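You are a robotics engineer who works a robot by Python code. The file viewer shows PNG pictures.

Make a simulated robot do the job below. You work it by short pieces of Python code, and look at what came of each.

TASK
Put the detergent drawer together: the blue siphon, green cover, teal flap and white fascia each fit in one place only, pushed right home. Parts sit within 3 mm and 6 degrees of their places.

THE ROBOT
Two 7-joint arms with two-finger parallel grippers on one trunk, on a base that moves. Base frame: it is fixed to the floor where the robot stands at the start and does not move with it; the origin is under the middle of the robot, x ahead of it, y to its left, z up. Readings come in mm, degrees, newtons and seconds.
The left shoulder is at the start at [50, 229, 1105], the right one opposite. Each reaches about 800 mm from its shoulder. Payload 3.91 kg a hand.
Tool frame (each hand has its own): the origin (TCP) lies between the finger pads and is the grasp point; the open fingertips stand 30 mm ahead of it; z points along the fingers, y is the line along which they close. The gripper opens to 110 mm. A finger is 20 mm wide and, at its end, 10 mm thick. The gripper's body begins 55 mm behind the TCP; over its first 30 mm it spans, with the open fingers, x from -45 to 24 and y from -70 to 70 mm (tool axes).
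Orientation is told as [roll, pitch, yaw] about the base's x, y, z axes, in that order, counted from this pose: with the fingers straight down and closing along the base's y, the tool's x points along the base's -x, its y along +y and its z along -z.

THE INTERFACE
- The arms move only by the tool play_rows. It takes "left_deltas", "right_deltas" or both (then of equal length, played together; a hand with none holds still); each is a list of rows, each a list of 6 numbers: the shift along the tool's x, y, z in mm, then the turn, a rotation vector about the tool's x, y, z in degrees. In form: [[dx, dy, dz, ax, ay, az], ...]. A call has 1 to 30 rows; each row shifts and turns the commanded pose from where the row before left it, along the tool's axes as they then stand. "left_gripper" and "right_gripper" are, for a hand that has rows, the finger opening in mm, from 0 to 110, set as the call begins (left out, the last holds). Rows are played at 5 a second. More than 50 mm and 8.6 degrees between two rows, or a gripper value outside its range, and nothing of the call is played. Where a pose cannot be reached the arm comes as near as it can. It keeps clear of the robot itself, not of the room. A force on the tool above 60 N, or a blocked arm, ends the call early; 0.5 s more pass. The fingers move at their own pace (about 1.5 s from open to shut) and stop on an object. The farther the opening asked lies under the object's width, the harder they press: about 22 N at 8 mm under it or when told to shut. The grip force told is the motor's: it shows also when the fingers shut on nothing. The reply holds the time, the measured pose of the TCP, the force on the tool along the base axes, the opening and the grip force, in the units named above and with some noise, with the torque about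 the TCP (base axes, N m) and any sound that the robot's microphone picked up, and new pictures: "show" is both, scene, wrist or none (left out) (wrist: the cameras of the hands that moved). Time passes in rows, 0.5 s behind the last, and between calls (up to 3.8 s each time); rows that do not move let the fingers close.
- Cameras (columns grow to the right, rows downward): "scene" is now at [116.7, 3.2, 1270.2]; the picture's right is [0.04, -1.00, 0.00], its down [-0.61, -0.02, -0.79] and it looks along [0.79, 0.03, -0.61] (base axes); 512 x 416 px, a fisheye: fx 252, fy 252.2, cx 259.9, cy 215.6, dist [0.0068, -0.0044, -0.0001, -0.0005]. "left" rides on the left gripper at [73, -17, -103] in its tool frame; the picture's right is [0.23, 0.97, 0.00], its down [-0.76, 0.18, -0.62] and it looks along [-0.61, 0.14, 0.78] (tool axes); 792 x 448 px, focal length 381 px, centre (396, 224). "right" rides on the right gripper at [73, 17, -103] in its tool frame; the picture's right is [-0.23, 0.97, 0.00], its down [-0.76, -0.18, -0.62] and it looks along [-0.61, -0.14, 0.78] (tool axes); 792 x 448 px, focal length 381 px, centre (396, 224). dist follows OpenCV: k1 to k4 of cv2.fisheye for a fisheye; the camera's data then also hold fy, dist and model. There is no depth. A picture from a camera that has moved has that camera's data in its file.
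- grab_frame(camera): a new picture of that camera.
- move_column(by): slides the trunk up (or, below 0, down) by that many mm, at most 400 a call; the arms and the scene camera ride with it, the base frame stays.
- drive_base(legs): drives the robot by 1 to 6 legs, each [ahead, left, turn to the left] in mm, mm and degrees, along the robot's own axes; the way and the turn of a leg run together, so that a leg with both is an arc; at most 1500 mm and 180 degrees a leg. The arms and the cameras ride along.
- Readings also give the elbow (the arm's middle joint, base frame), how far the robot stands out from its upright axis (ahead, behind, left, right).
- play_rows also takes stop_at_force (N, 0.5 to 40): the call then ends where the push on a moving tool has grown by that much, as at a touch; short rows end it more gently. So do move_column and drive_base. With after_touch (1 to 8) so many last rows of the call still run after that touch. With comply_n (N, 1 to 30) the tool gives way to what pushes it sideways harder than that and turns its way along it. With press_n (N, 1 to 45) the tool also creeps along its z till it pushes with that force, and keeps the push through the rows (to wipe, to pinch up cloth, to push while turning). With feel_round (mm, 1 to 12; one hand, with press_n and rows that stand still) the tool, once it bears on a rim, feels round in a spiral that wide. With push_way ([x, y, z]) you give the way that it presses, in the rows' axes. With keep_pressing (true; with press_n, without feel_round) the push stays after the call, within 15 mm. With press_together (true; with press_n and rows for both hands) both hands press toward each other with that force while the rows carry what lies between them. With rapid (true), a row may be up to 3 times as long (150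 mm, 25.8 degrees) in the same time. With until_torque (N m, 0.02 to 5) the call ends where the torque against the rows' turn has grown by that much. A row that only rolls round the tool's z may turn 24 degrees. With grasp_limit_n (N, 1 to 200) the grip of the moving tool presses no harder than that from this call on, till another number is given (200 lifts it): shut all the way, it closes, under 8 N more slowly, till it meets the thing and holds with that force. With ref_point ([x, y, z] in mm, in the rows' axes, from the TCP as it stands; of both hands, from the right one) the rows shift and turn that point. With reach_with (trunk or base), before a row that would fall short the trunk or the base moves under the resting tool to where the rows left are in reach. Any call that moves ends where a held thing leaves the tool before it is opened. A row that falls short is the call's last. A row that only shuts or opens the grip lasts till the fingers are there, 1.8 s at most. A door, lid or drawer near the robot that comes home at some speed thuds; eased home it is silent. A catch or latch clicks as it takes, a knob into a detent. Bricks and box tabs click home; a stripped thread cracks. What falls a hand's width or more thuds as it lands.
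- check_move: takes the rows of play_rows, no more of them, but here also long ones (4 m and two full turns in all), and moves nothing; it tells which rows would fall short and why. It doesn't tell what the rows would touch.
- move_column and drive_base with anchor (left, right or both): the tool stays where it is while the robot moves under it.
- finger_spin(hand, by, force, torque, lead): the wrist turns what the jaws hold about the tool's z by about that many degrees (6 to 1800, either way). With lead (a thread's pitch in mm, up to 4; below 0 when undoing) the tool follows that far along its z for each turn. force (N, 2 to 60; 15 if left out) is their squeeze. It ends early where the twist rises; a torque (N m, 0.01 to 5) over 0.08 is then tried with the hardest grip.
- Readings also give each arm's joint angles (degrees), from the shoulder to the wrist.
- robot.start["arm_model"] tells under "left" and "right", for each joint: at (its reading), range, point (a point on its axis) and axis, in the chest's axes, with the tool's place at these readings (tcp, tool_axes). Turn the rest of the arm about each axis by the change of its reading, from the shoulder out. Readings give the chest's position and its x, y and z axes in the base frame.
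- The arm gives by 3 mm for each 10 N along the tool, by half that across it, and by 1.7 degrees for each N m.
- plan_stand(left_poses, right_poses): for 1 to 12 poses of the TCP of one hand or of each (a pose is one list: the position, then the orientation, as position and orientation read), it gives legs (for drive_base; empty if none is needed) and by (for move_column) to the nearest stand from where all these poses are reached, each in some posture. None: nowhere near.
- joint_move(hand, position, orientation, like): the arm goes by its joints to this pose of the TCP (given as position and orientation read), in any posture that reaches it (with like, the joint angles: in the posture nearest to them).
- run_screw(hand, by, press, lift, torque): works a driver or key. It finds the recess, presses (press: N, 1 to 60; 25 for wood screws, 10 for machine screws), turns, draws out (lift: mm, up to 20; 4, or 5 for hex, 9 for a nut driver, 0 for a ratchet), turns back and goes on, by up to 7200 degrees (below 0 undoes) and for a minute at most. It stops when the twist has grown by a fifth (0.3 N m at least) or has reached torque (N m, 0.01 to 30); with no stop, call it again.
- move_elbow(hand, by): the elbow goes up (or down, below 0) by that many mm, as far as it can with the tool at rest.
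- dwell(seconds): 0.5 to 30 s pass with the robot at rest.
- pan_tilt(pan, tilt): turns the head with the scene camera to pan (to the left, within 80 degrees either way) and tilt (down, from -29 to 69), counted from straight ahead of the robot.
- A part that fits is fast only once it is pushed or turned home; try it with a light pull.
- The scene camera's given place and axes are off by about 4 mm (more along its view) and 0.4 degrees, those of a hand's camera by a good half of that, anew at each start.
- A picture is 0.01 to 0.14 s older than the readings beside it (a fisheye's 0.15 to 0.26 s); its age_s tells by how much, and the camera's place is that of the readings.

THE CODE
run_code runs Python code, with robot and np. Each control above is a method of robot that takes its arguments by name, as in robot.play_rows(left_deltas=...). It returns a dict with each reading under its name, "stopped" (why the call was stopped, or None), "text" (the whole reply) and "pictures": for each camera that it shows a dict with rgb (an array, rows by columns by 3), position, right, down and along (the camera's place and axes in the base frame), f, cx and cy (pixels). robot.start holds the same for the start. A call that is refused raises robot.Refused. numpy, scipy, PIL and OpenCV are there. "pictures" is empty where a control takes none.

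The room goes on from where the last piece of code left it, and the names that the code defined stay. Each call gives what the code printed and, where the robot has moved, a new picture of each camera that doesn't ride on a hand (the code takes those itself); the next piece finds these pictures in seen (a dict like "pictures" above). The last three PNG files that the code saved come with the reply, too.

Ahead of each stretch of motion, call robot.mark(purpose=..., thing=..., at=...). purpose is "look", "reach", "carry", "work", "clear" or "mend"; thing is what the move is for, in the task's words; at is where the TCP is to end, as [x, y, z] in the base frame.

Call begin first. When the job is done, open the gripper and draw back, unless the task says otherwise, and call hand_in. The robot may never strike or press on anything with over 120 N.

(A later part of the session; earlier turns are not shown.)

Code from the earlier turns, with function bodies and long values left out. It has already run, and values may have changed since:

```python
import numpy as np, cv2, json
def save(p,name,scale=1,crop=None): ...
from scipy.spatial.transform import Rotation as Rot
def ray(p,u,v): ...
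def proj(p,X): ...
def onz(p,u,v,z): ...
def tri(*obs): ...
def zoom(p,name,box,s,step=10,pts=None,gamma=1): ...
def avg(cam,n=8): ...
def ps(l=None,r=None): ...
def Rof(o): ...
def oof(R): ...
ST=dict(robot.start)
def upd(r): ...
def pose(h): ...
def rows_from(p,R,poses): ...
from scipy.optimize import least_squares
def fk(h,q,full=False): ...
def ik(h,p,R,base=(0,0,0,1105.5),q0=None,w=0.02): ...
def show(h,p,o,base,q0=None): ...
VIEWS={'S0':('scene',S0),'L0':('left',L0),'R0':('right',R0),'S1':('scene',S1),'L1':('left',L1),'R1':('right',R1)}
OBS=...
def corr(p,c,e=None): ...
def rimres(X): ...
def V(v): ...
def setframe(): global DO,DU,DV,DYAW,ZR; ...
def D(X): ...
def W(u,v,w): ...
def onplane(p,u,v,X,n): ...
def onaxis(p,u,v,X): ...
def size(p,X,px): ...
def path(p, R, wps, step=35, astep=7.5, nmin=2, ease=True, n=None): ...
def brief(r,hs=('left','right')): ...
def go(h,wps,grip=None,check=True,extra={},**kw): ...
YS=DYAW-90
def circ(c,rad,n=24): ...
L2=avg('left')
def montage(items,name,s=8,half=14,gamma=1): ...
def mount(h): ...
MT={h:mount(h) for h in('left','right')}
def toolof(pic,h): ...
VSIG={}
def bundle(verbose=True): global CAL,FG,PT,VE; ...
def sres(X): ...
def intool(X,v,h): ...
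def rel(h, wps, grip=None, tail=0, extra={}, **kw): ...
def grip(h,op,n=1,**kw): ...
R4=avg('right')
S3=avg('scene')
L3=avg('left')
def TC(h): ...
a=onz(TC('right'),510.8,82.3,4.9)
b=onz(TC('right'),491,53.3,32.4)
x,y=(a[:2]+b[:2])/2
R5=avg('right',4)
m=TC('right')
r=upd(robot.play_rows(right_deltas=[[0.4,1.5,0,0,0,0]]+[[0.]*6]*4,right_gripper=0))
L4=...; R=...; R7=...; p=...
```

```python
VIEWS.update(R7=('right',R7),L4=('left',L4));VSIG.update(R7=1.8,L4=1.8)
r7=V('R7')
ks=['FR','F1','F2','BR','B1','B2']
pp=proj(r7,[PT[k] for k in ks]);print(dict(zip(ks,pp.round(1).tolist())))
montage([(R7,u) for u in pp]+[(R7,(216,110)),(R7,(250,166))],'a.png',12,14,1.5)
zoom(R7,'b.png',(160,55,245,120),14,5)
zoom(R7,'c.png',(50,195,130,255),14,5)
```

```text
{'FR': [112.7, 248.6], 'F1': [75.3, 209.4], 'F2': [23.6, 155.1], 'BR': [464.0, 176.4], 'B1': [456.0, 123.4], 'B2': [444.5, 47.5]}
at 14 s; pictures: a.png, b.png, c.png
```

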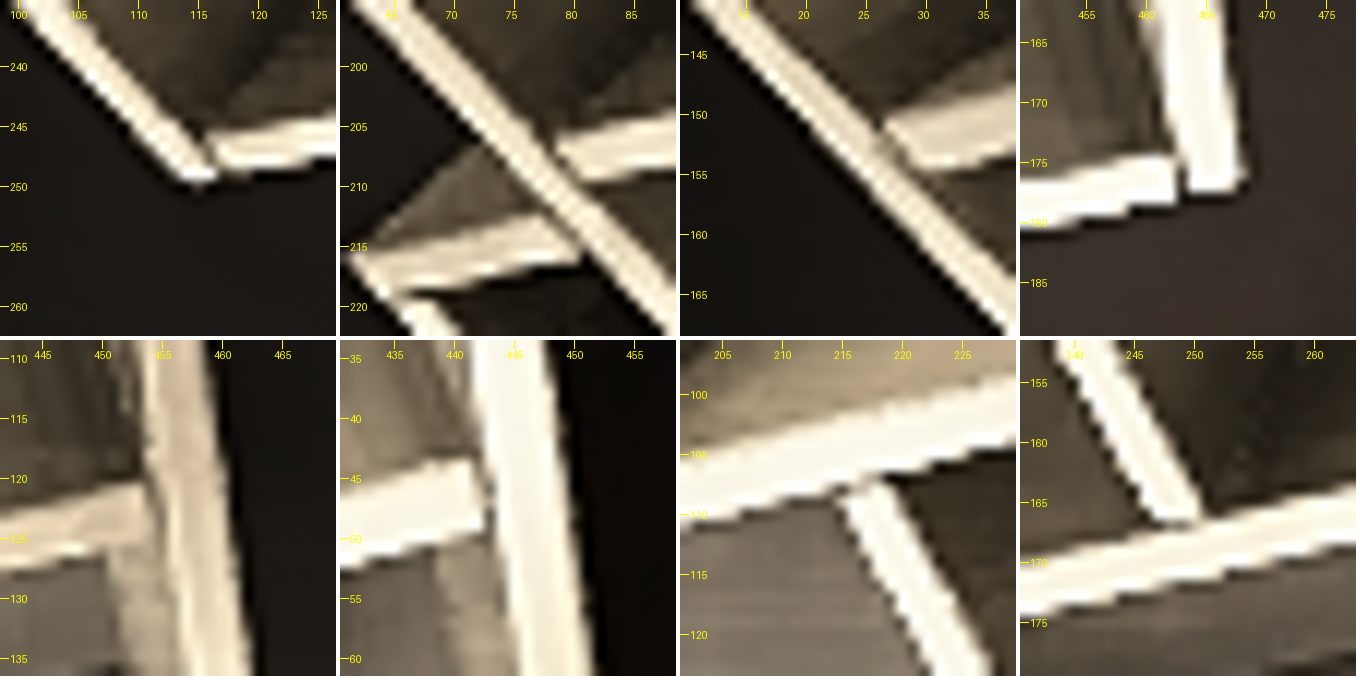

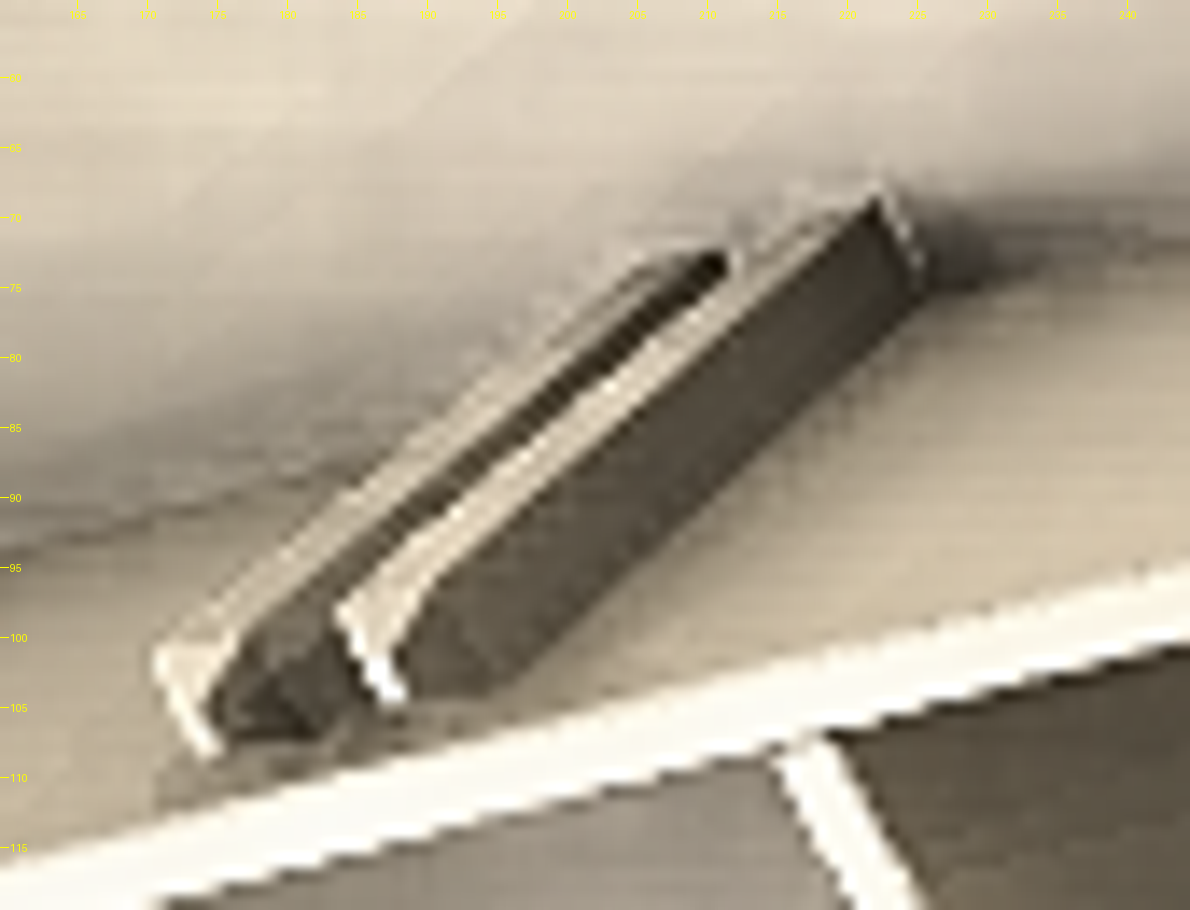

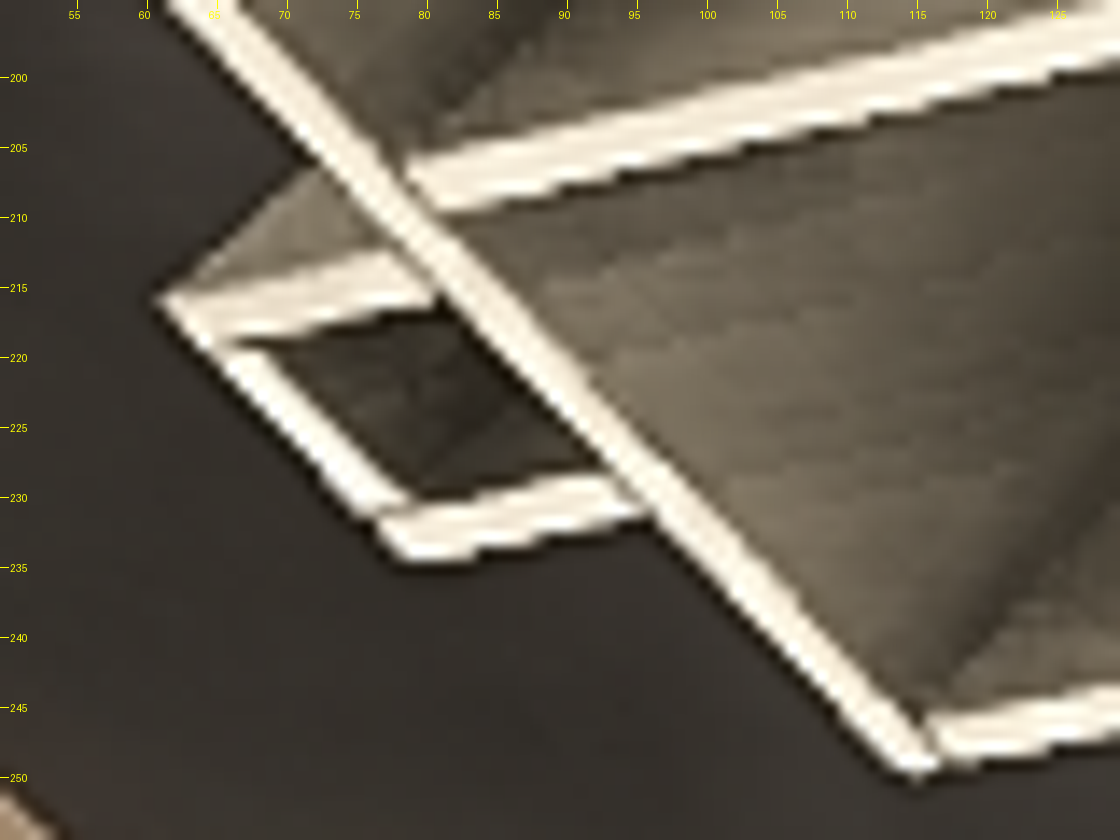

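```python
for n,uv in dict(FR=(113.8,247.8),F1=(76.8,208.3),F2=(25.3,153.5),BR=(465.3,175.8),B1=(457.2,122.5),B2=(445.7,45.7),pipe=(387.3,90.8)).items(): OBS[n]['R7']=uv
for n,uv in dict(B1=(62.6,66),B2=(116.3,75.7),BL=(202.6,91.3),pipe=(89.9,19.2)).items(): OBS[n]['L4']=uv
bundle();print()
print({k:D(PT[k]) for k in ['F1','F2','FL','BR','BL','pipe']})
m=TC('right')
pt=intool(PT['pipe'],'R7','right');print('pipe in tool',pt)
# fit bottom circle from outline points
def fitcirc(obs,x0,rad=None,fixz=None):
    def f(x):
        c=np.array([x[0],x[1],x[2] if fixz is None else fixz]);r=[]
        for cam,uvs in obs:
            for uv in uvs: r.append(np.linalg.norm(onz(cam,*uv,c[2])[:2]-c[:2])-(rad or x[3]))
        return np.r_[r,1e-3*(x-x0)]
    s=least_squares(f,np.array(x0,float));return s.x.round(2),np.abs(s.fun).max().round(2)
oR=[(371.3,119),(374,112.5),(380,107.3),(389,105.1),(398,106.8),(404,111.5),(407.7,119)]
oL=[(46,13.3),(53,15),(59,19),(64.5,25.5),(67.7,33),(66.5,38.5)]
print(fitcirc([(m,oR)],[0,0,69.5,9.5],fixz=69.5))
print(onz(m,388,202,4.9))
cw=fitcirc([(V('R7'),oR),(V('L4'),oL)],[831,-38,856,9.5]);print(cw,PT['pipe'],intool(cw[0][:3],'R7','right'))
```

```text
finger right 40.1 -1 -1 [0.5 3.3]
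S0 rms 0.26 [ 0.2  0.1 -0.2 -0.   0.  -0.1] []
L0 rms 0.17 [-0.6  0.1 -0.7  0.  -0.1 -0. ] []
R0 rms 0.19 [-0.1 -0.3  0.2  0.1 -0.1 -0. ] []
L1 rms 0.12 [ 0.7  0.6  0.2 -0.1  0.1 -0. ] []
R1 rms 0.16 [ 0.4  0.5  0.2 -0.1  0.1  0.1] []
S2 rms 0.27 [-0.3 -0.   0.3  0.  -0.   0. ] [('FL', [-1.0, -0.1])]
L2 rms 0.12 [ 0.   0.2  0.3 -0.   0.  -0. ] []
R2 rms 0.17 [-0.8  0.   0.1 -0.  -0.  -0. ] []
R7 rms 0.14 [-0.2  0.3  0.3  0.  -0.1 -0. ] []
L4 rms 0.13 [ 0.   0.2  0.3 -0.   0.  -0. ] []
finger [ 9.71  0.84 28.01] yaw 2.660568005397501
scene [-1.31  1.1   1.91 -0.02  0.14 -0.39]
left [ 0.22 -0.27  0.48 -0.14  0.14 -0.24]
right [ 3.42 -0.05 -0.3  -0.03 -0.07  0.01]
FR [ 630.1 -100.6  836.8]; F1 [628.6 -66.8 836.8]; F2 [626.8 -27.9 836.7]; FL [623.8  36.5 836.7]; BR [867.5 -89.6 836.8]; B1 [865.9 -55.8 836.8]; B2 [864.  -16.8 836.8]; BL [861.1  47.5 836.8]; pipe [831.4 -37.6 820.8]; siphtop [ 771.  -250.8  831.5]; flaptop [766.1 166.2 833.7]; cA [551.4 103.6 769.7]; cB [586.6 218.7 769.8]; cC [626.8 206.8 769.8]; cD [591.5  91.1 769.8]; chole [596.6 180.8 769.8]; collar [579.9 126.4 782.6]; siphfl [ 771.  -250.8  803.9]; siphbase [ 771.  -250.8  766.7]; 
{'F1': array([-0. , 33.8, -0. ]), 'F2': array([ 0. , 72.8, -0.1]), 'FL': array([ 0.000e+00,  1.372e+02, -1.000e-01]), 'BR': array([237.6,  -0. ,  -0. ]), 'BL': array([237.6, 137.2,  -0. ]), 'pipe': array([204. ,  53.6, -16. ])}
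pipe in tool [  2.36236466  -0.89460819 104.63798204]
(array([-1.08e+00,  3.00e-02,  6.95e+01,  8.92e+00]), np.float64(0.08))
[-1.59228637  0.21859455  4.9       ]
(array([831.92, -42.41, 853.2 ,   9.14]), np.float64(0.35)) [831.40409294 -37.61379391 820.7827159 ] [-2.42679025 -0.39860129 72.2193449 ]
at 14 s; pictures: none, as the robot has not moved
```

```python
robot.mark(purpose='carry',thing='blue siphon',at=[830.5,-35,855])
rel('right',[([3.9,-0.7,14],),([4.0,-0.7,27],)],step=9)
R8=avg('right');L5=avg('left')
VIEWS.update(R8=('right',R8),L5=('left',L5));VSIG.update(R8=1.8,L5=1.8)
r8=V('R8')
ks=['F1','FR','BR','B1','B2']
pp=proj(r8,[PT[k] for k in ks]);print(dict(zip(ks,pp.round(1).tolist())))
montage([(R8,u) for u in pp[1:]],'a.png',12,14,1.5)
zoom(R8,'b.png',(340,60,440,160),9,5);zoom(L5,'c.png',(30,0,130,80),11,5,gamma=1.5)
```

```text
t 15.1 stopped None
right [830.5, -34.9, 897.4] [0.3, 0.0, -87.8] F [0.1, -0.1, 0.5] T [0.02, 0.04, 0.02] open 10.7 22.1 q [ 90.   8. -94.  58. -88.  86. -42.]
  > right joints allow a turn about the tool's z of: [210.0, -130.0]
{'F1': [52.3, 240.4], 'FR': [94.5, 280.2], 'BR': [475.8, 207.1], 'B1': [468.3, 152.0], 'B2': [457.3, 70.9]}
at 15 s; pictures: scene, a.png, b.png, c.png
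```

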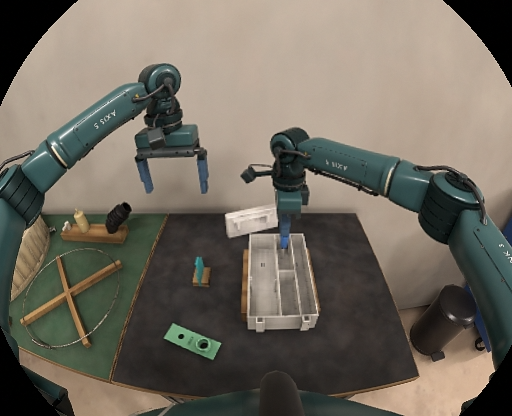

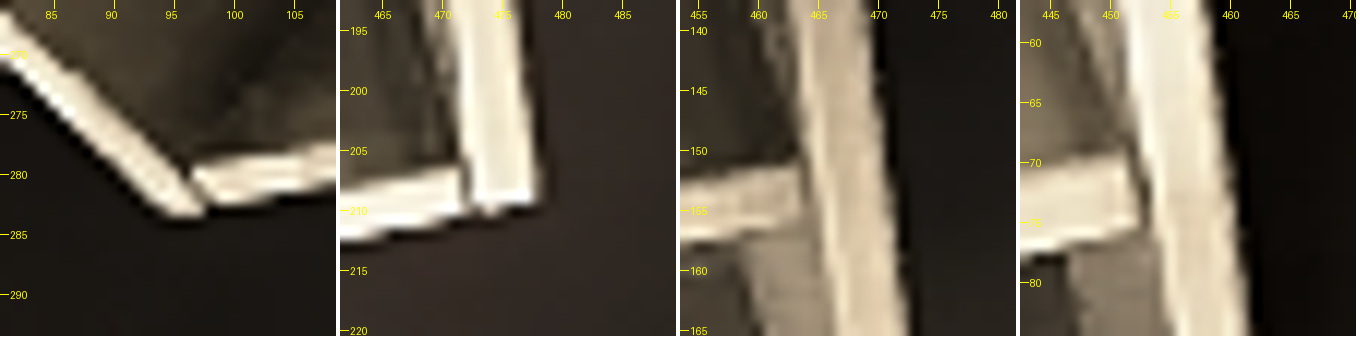

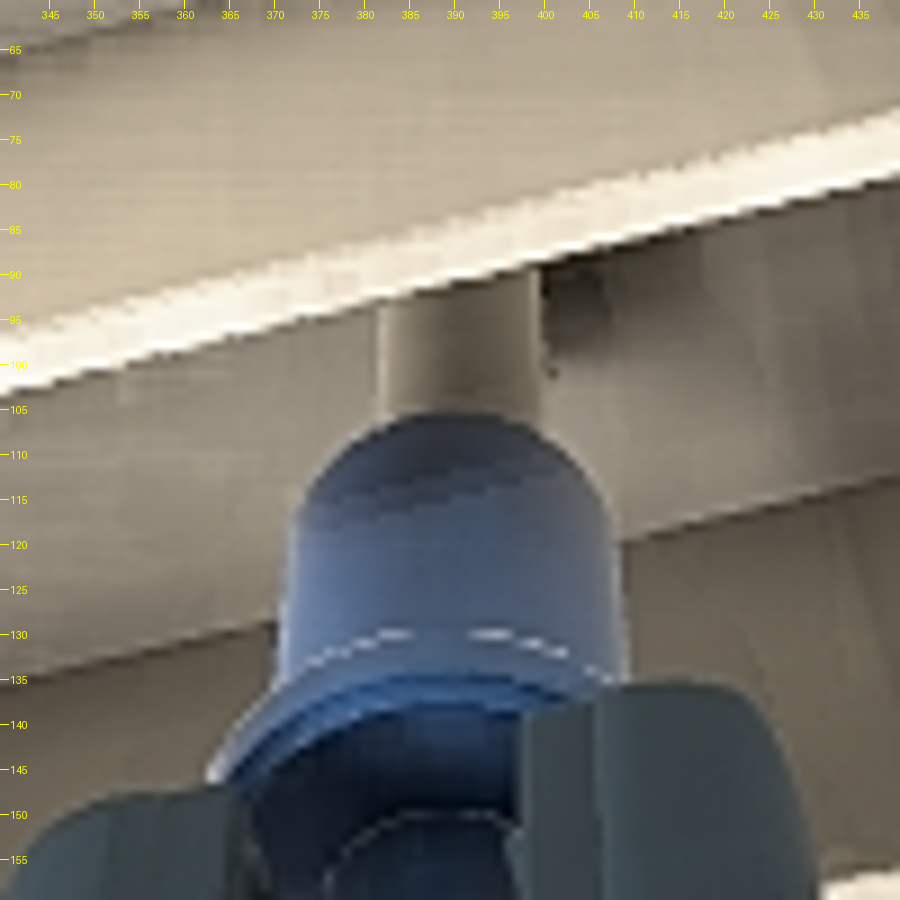

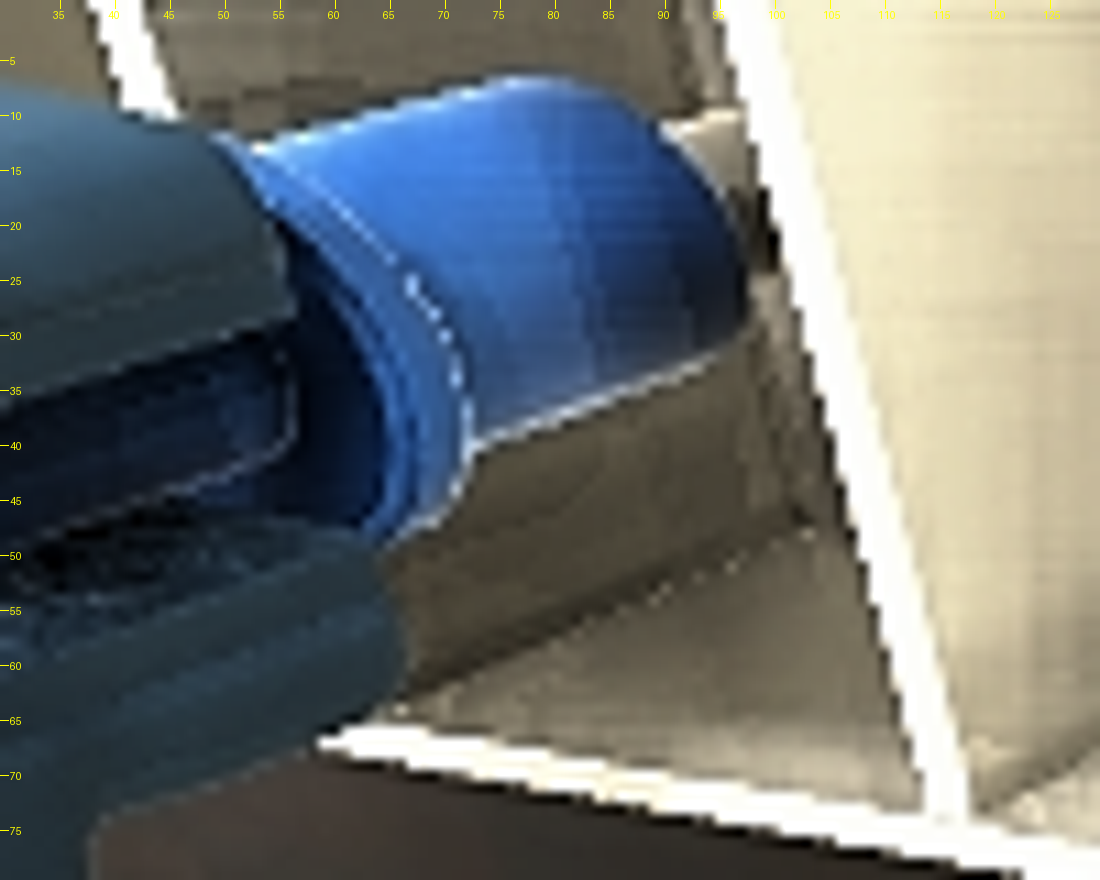

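```python
def refine(pic,cam,obs,sp=0.9,sa=0.14):
    X=np.array([PT[k] if isinstance(k,str) else k for k,uv in obs]);U=np.array([uv for k,uv in obs])
    def f(e): return np.r_[(proj(corr(pic,CAL[cam],e),X)-U).ravel()/0.4,e[:3]/sp,e[3:]/sa]
    s=least_squares(f,np.zeros(6));print('refine',s.x.round(2),(np.abs(s.fun[:-6]).max()*0.4).round(2));return corr(pic,CAL[cam],s.x)
def totool(q,h):
    m=TC(h);Mq=np.stack([q['right'],q['down'],q['along']],1);Mm=np.stack([m['right'],m['down'],m['along']],1)
    R=Mq@Mm.T;return q['position']-R@m['position'],R
r8=refine(R8,'right',[('FR',(94.8,281.6)),('BR',(474.5,207.7)),('B1',(467.3,153.3)),('B2',(456,71.7))])
l5=refine(L5,'left',[('B1',(62.6,66)),('B2',(116.2,75.7)),('BL',(202.5,91.3))])
oL=[(77,6.4),(83,7.2),(88,10),(93,15),(96.5,21),(97.5,27)]
cw=fitcirc([(r8,oR),(l5,oL)],[831,-38,826,9.0]);p,R=totool(r8,'right')
print(cw,PT['pipe'],'bottom in tool',R.T@(cw[0][:3]-p),'offset in tool',R.T@(PT['pipe']-cw[0][:3]),p,oof(R))
```

```text
refine [ 0.5  -0.3  -0.35  0.04 -0.03  0.12] 0.49
refine [ 0.03  0.26  0.24 -0.04  0.03 -0.04] 0.29
(array([831.04, -38.21, 826.37,   9.1 ]), np.float64(0.11)) [831.40409294 -37.61379391 820.7827159 ] bottom in tool [-2.34827912 -0.34424036 72.29333794] offset in tool [0.57312753 0.34797715 5.59072498] [830.7869182  -35.97670341 898.66735793] [ 4.03413283e-01  8.45907371e-02 -8.77388945e+01]
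at 15 s; pictures: none, as the robot has not moved
```

```python
robot.mark(purpose='work',thing='blue siphon',at=[831,-35.5,857])
dn=R.T@np.array([0,0,-1.])
rows=[list(dn*2.5+[0.5,0.3,0])+[0,0,0]]+[list(dn*2.5)+[0,0,0]]*3+[list(dn*4)+[0,0,0]]*6+[list(dn*2)+[0,0,0]]*7
r=upd(robot.play_rows(right_deltas=[[float(x) for x in a] for a in rows],stop_at_force=8));brief(r,['right'])
R9=avg('right',4);L6=avg('left',4)
zoom(R9,'b.png',(300,60,500,240),5,10);zoom(L6,'c.png',(0,0,160,100),7,10,gamma=1.5)
```

```text
t 18.7 stopped stopped in row 15 (right hand): the force on the tool changed by as much as was asked; the commanded pose now lies on the row's line, as far along as the tool got
right [831.2, -34.6, 862.1] [0.3, 0.1, -87.9] F [-0.4, 0.7, 0.7] T [0.02, -0.03, 0.01] open 10.7 21.9 q [ 86.   7. -95.  57. -90.  83. -43.]
  > right joints allow a turn about the tool's z of: [210.0, -130.0]
  > heard: snap
  > stopped in row 15 (right hand): the force on the tool changed by as much as was asked; the commanded pose now lies on the row's line, as far along as the tool got
at 19 s; pictures: scene, b.png, c.png
```

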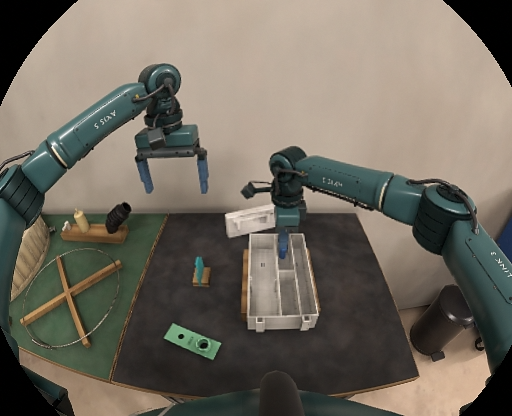

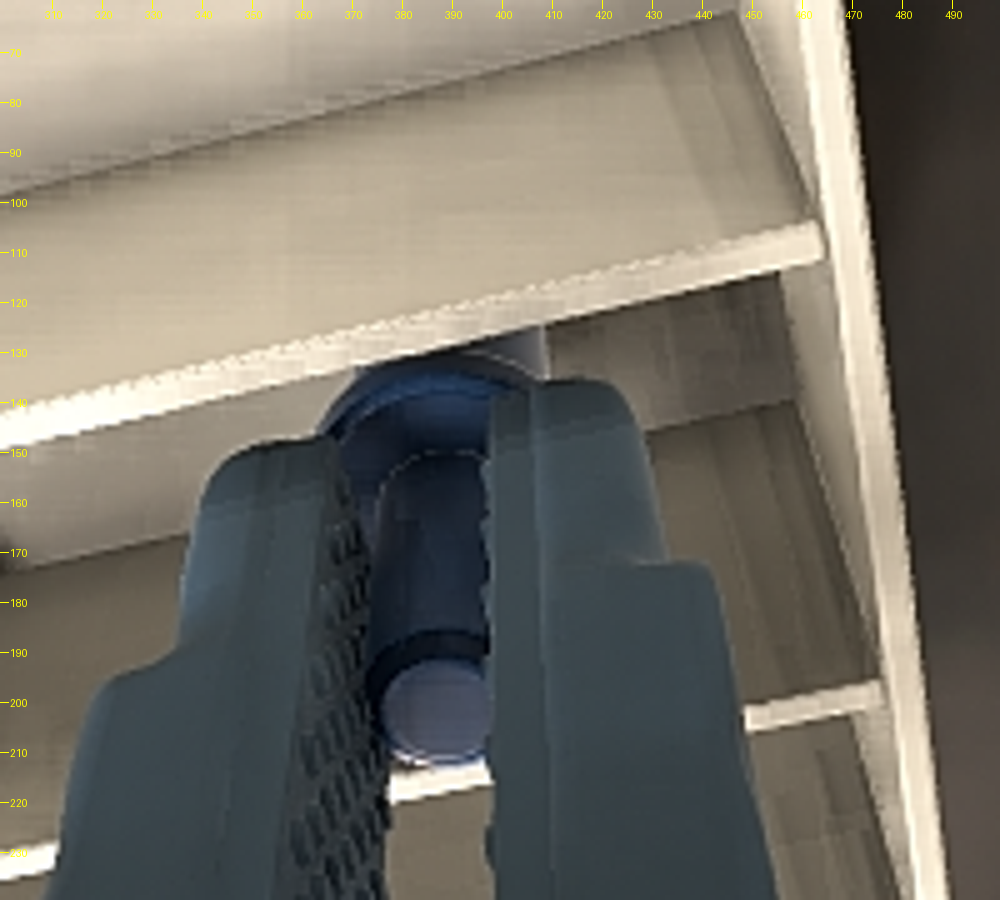

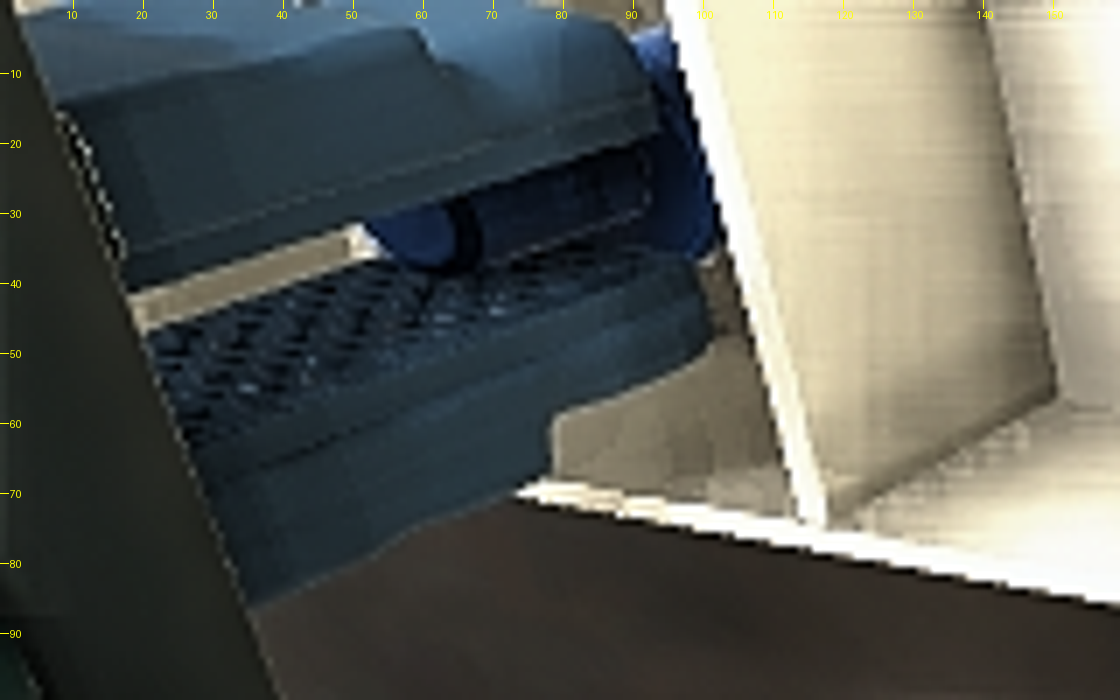

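```python
robot.mark(purpose='work',thing='blue siphon',at=[831,-35,861])
r=upd(robot.play_rows(right_deltas=[[0.]*6]*6,press_n=15));brief(r,['right'])
R10=avg('right',4)
zoom(R10,'b.png',(300,60,500,240),5,10)
print(toolof(R9,'right')[0],toolof(R10,'right')[0])
```

```text
t 20.1 stopped None
right [831.0, -34.6, 862.1] [0.5, 0.1, -87.8] F [0.8, 0.5, 14.2] T [-0.09, 0.14, 0.02] open 10.7 22.6 q [ 86.   7. -95.  57. -90.  83. -43.]
  > right joints allow a turn about the tool's z of: [210.0, -120.0]
[830.56270859 -35.66679344 862.34517905] [830.73953602 -35.59800332 863.34676223]
at 20 s; pictures: scene, b.png
```

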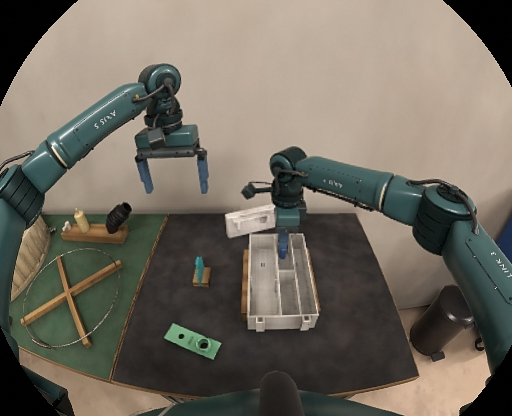

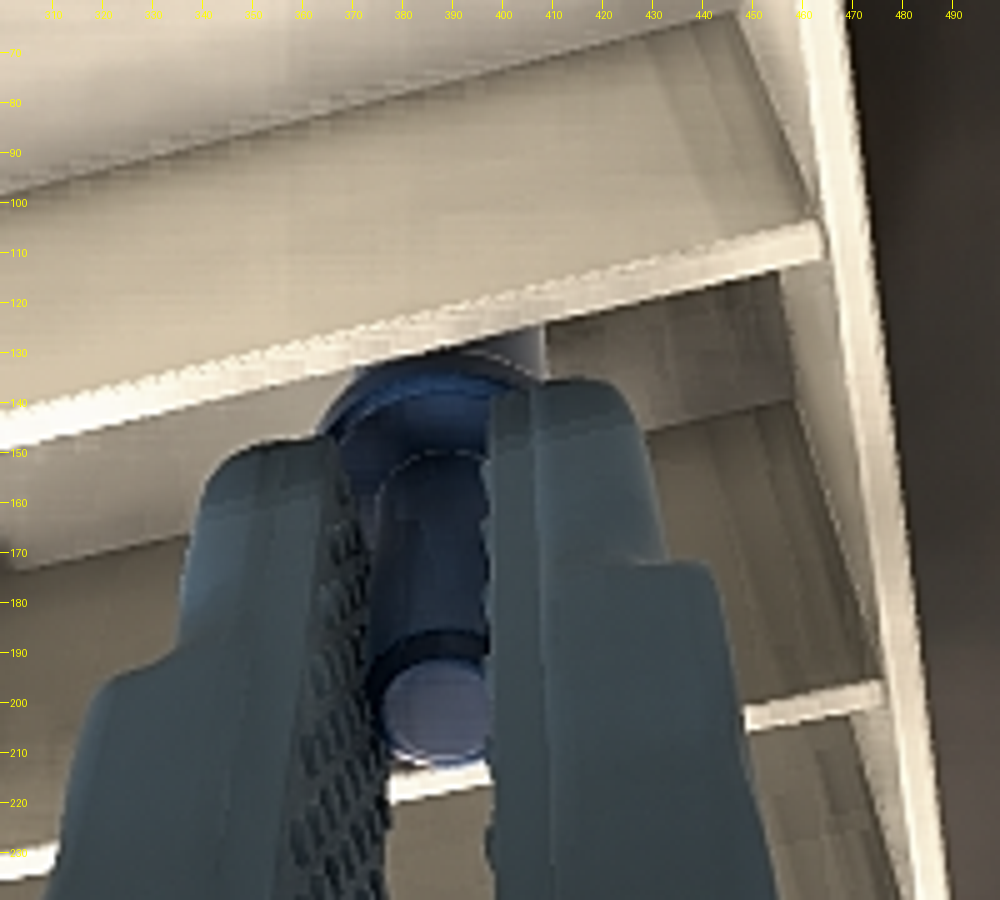

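```python
r=upd(robot.play_rows(right_deltas=[[0,0,-1.2,0,0,0]]+[[0.]*6]*3));brief(r,['right'])
fz=r['right_ft_force'][2]
if fz>0:
    d=(fz+3.5)*0.3
    r=upd(robot.play_rows(right_deltas=[[0,0,-d/2,0,0,0]]*2+[[0.]*6]*3));brief(r,['right'])
```

```text
t 21.0 stopped None
right [831.0, -34.6, 862.1] [0.5, 0.1, -87.8] F [2.8, 1.0, 11.9] T [-0.07, 0.09, -0.01] open 10.7 21.8 q [ 86.   7. -95.  57. -90.  83. -43.]
  > right joints allow a turn about the tool's z of: [210.0, -130.0]
t 22.1 stopped None
right [831.0, -34.7, 862.1] [0.5, 0.1, -87.8] F [1.9, 3.0, 4.6] T [-0.01, 0.05, 0.01] open 10.7 21.8 q [ 86.   8. -95.  57. -90.  83. -42.]
  > right joints allow a turn about the tool's z of: [210.0, -130.0]
at 22 s; pictures: scene
```

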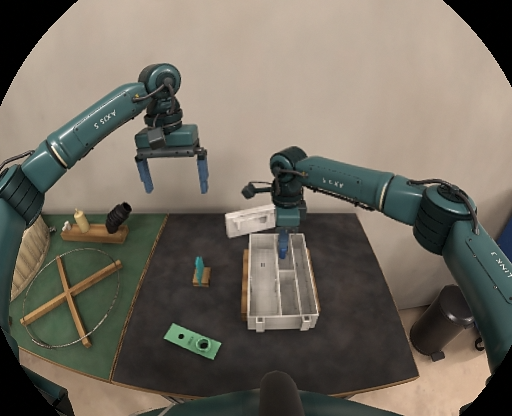

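```python
r=upd(robot.play_rows(right_deltas=[[0,0,-2.3,0,0,0]]*2+[[0.]*6]*3));brief(r,['right'])
```

```text
t 23.2 stopped None
right [831.2, -34.6, 862.1] [0.2, 0.1, -87.8] F [-0.1, 0.3, -5.5] T [0.04, 0.01, 0.0] open 10.7 22.2 q [ 86.   7. -95.  57. -90.  83. -43.]
  > right joints allow a turn about the tool's z of: [210.0, -120.0]
at 23 s; pictures: scene
```

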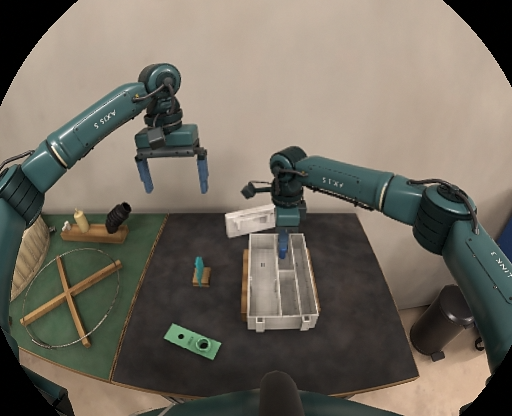

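```python
RX=lambda a:Rot.from_euler('x',a,degrees=True).as_matrix()
Rpark=RX(72)@Rof([0,0,-90])
p,R=pose('right')
wps=[(p+[0,0,35],R),([800,-100,945],RX(22)@Rof([0,0,-89])),([700,-225,945],Rpark)]
rows=path(p,R,wps,step=32);print(len(rows),robot.check_move(right_deltas=rows)['text'])
q=np.array(ST['right_joint angles'])
for w in wps:
    q,e,a=ik('right',w[0],w[1],(262,1,0,1106),q);print(q.round(),e.round(1),a.round(1))
YC=np.degrees(np.arctan2(*(PT['cB']+PT['cC']-PT['cA']-PT['cD'])[[1,0]]));print(YC)
p,R=pose('left')
rowsl=path(p,R,[([610,135,915],Rof([0,0,YC-12])),([579.9,126.4,850],Rof([0,0,YC]))]);print(len(rowsl),robot.check_move(left_deltas=rowsl)['text'])
```

```text
13 every row is in reach
[ 90.   8. -94.  58. -88.  87. -42.] 0.0 0.0
[ 87.  33. -83.  80. -78.  79. -44.] 0.0 0.0
[ 57.  69. -67.  96. -29.  64. -89.] 0.0 0.0
73.01626966210539
13 every row is in reach
at 23 s; pictures: scene
```

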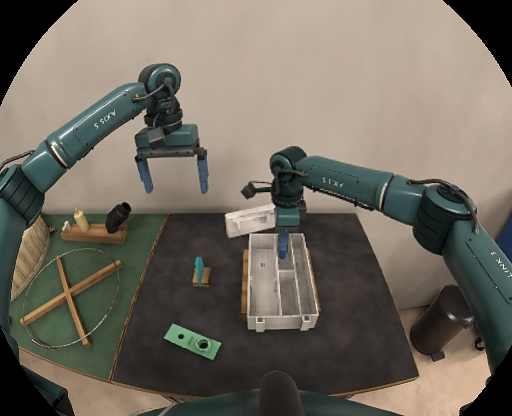

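```python
robot.mark(purpose='clear',thing='blue siphon',at=[700,-225,945])
r=upd(robot.play_rows(right_deltas=[[0,0,2.2,0,0,0],[0.]*6],right_gripper=25));brief(r,['right'])
if r['right_opening']>20:
    p,R=pose('right')
    go('right',[(p+[0,0,35],R),([800,-100,945],RX(22)@Rof([0,0,-89])),([700,-225,945],Rpark)],step=32)
    robot.mark(purpose='reach',thing='green cover',at=[580,126.4,801])
    go('left',[([610,135,915],[0,0,YC-12]),([579.9,126.4,850],[0,0,YC])],grip=52)
    L7=avg('left');R11=avg('right');save(L7,'a.png',1.6);save(R11,'b.png',1.6)
```

```text
t 23.9 stopped None
right [830.1, -34.4, 860.5] [0.3, -0.4, -87.8] F [0.1, -0.5, 0.0] T [0.01, -0.05, 0.01] open 24.8 0.1 q [ 86.   7. -95.  57. -90.  83. -42.]
  > right joints allow a turn about the tool's z of: [210.0, -130.0]
t 26.8 stopped None
right [701.4, -227.2, 945.5] [0.5, 72.3, -89.6] F [0.1, 0.5, -0.6] T [-0.04, -0.03, 0.03] open 24.8 0.1 q [ 51.  68. -59.  95. -31.  66. -87.]
  > right joints allow a turn about the tool's z of: [290.0, -90.0]
t 29.7 stopped None
left [580.8, 124.6, 849.5] [-0.3, 0.2, 73.0] F [0.1, -0.2, 0.4] T [-0.02, -0.01, -0.02] open 52.0 0.1 q [  80.   43.  -94.  130. -103.   86.  -19.]
  > left joints allow a turn about the tool's z of: [150.0, -200.0]
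at 30 s; pictures: scene, a.png, b.png
```

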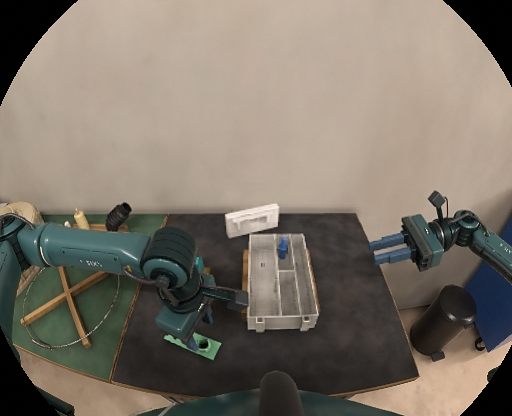

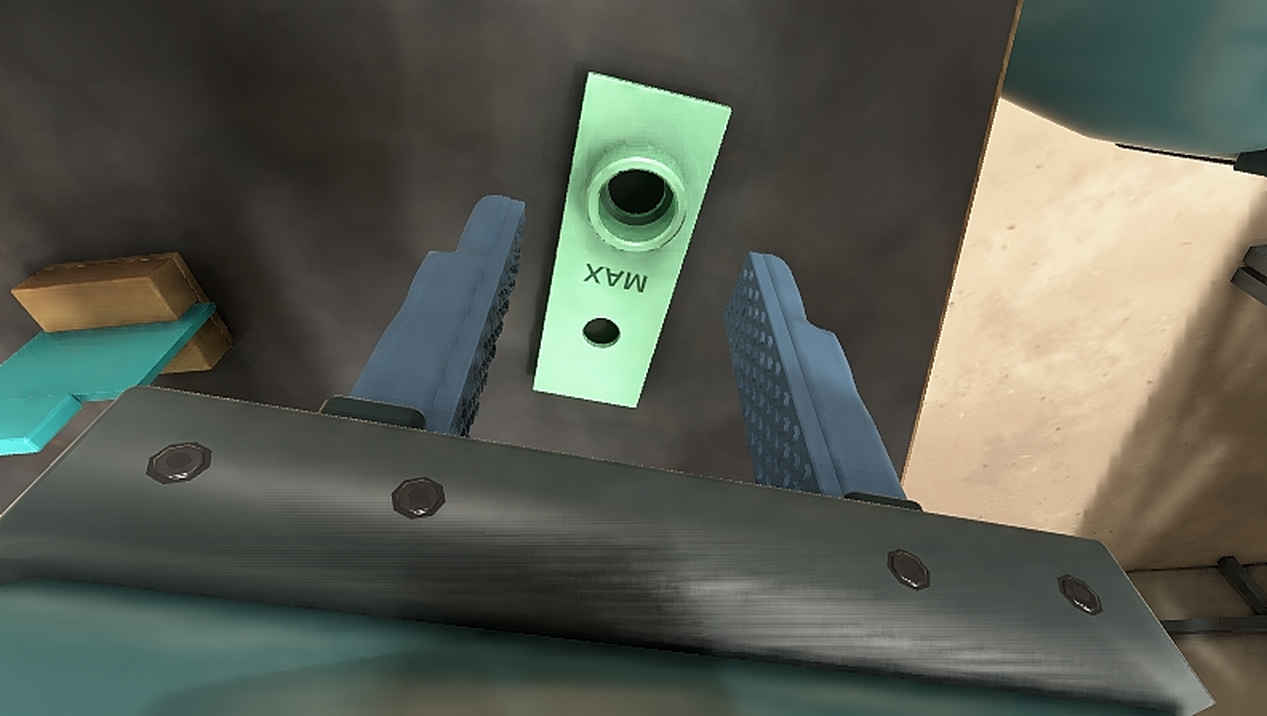

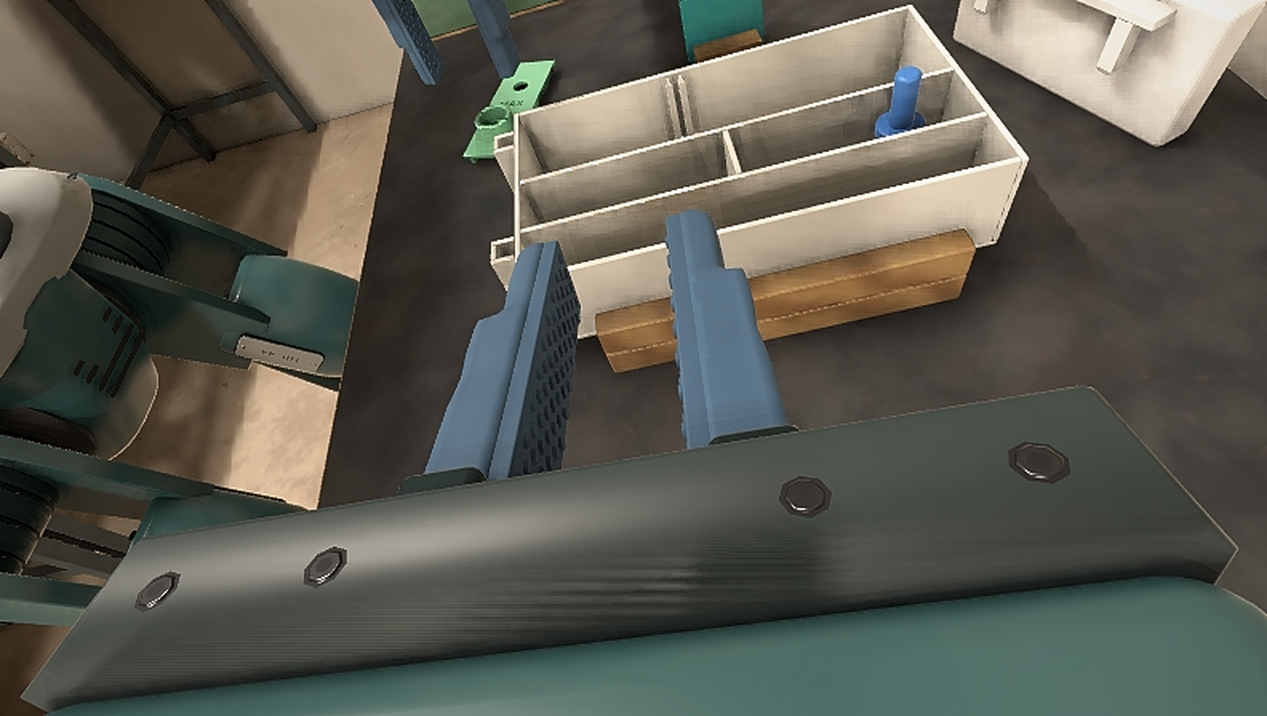

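```python
zoom(R11,'a.png',(275,25,365,115),11,5,gamma=0.7)
zoom(L7,'b.png',(315,35,475,270),5,10,gamma=1.5)
zoom(R11,'c.png',(520,0,790,125),5,10,gamma=2)
```

```text
at 30 s; pictures: a.png, b.png, c.png
```

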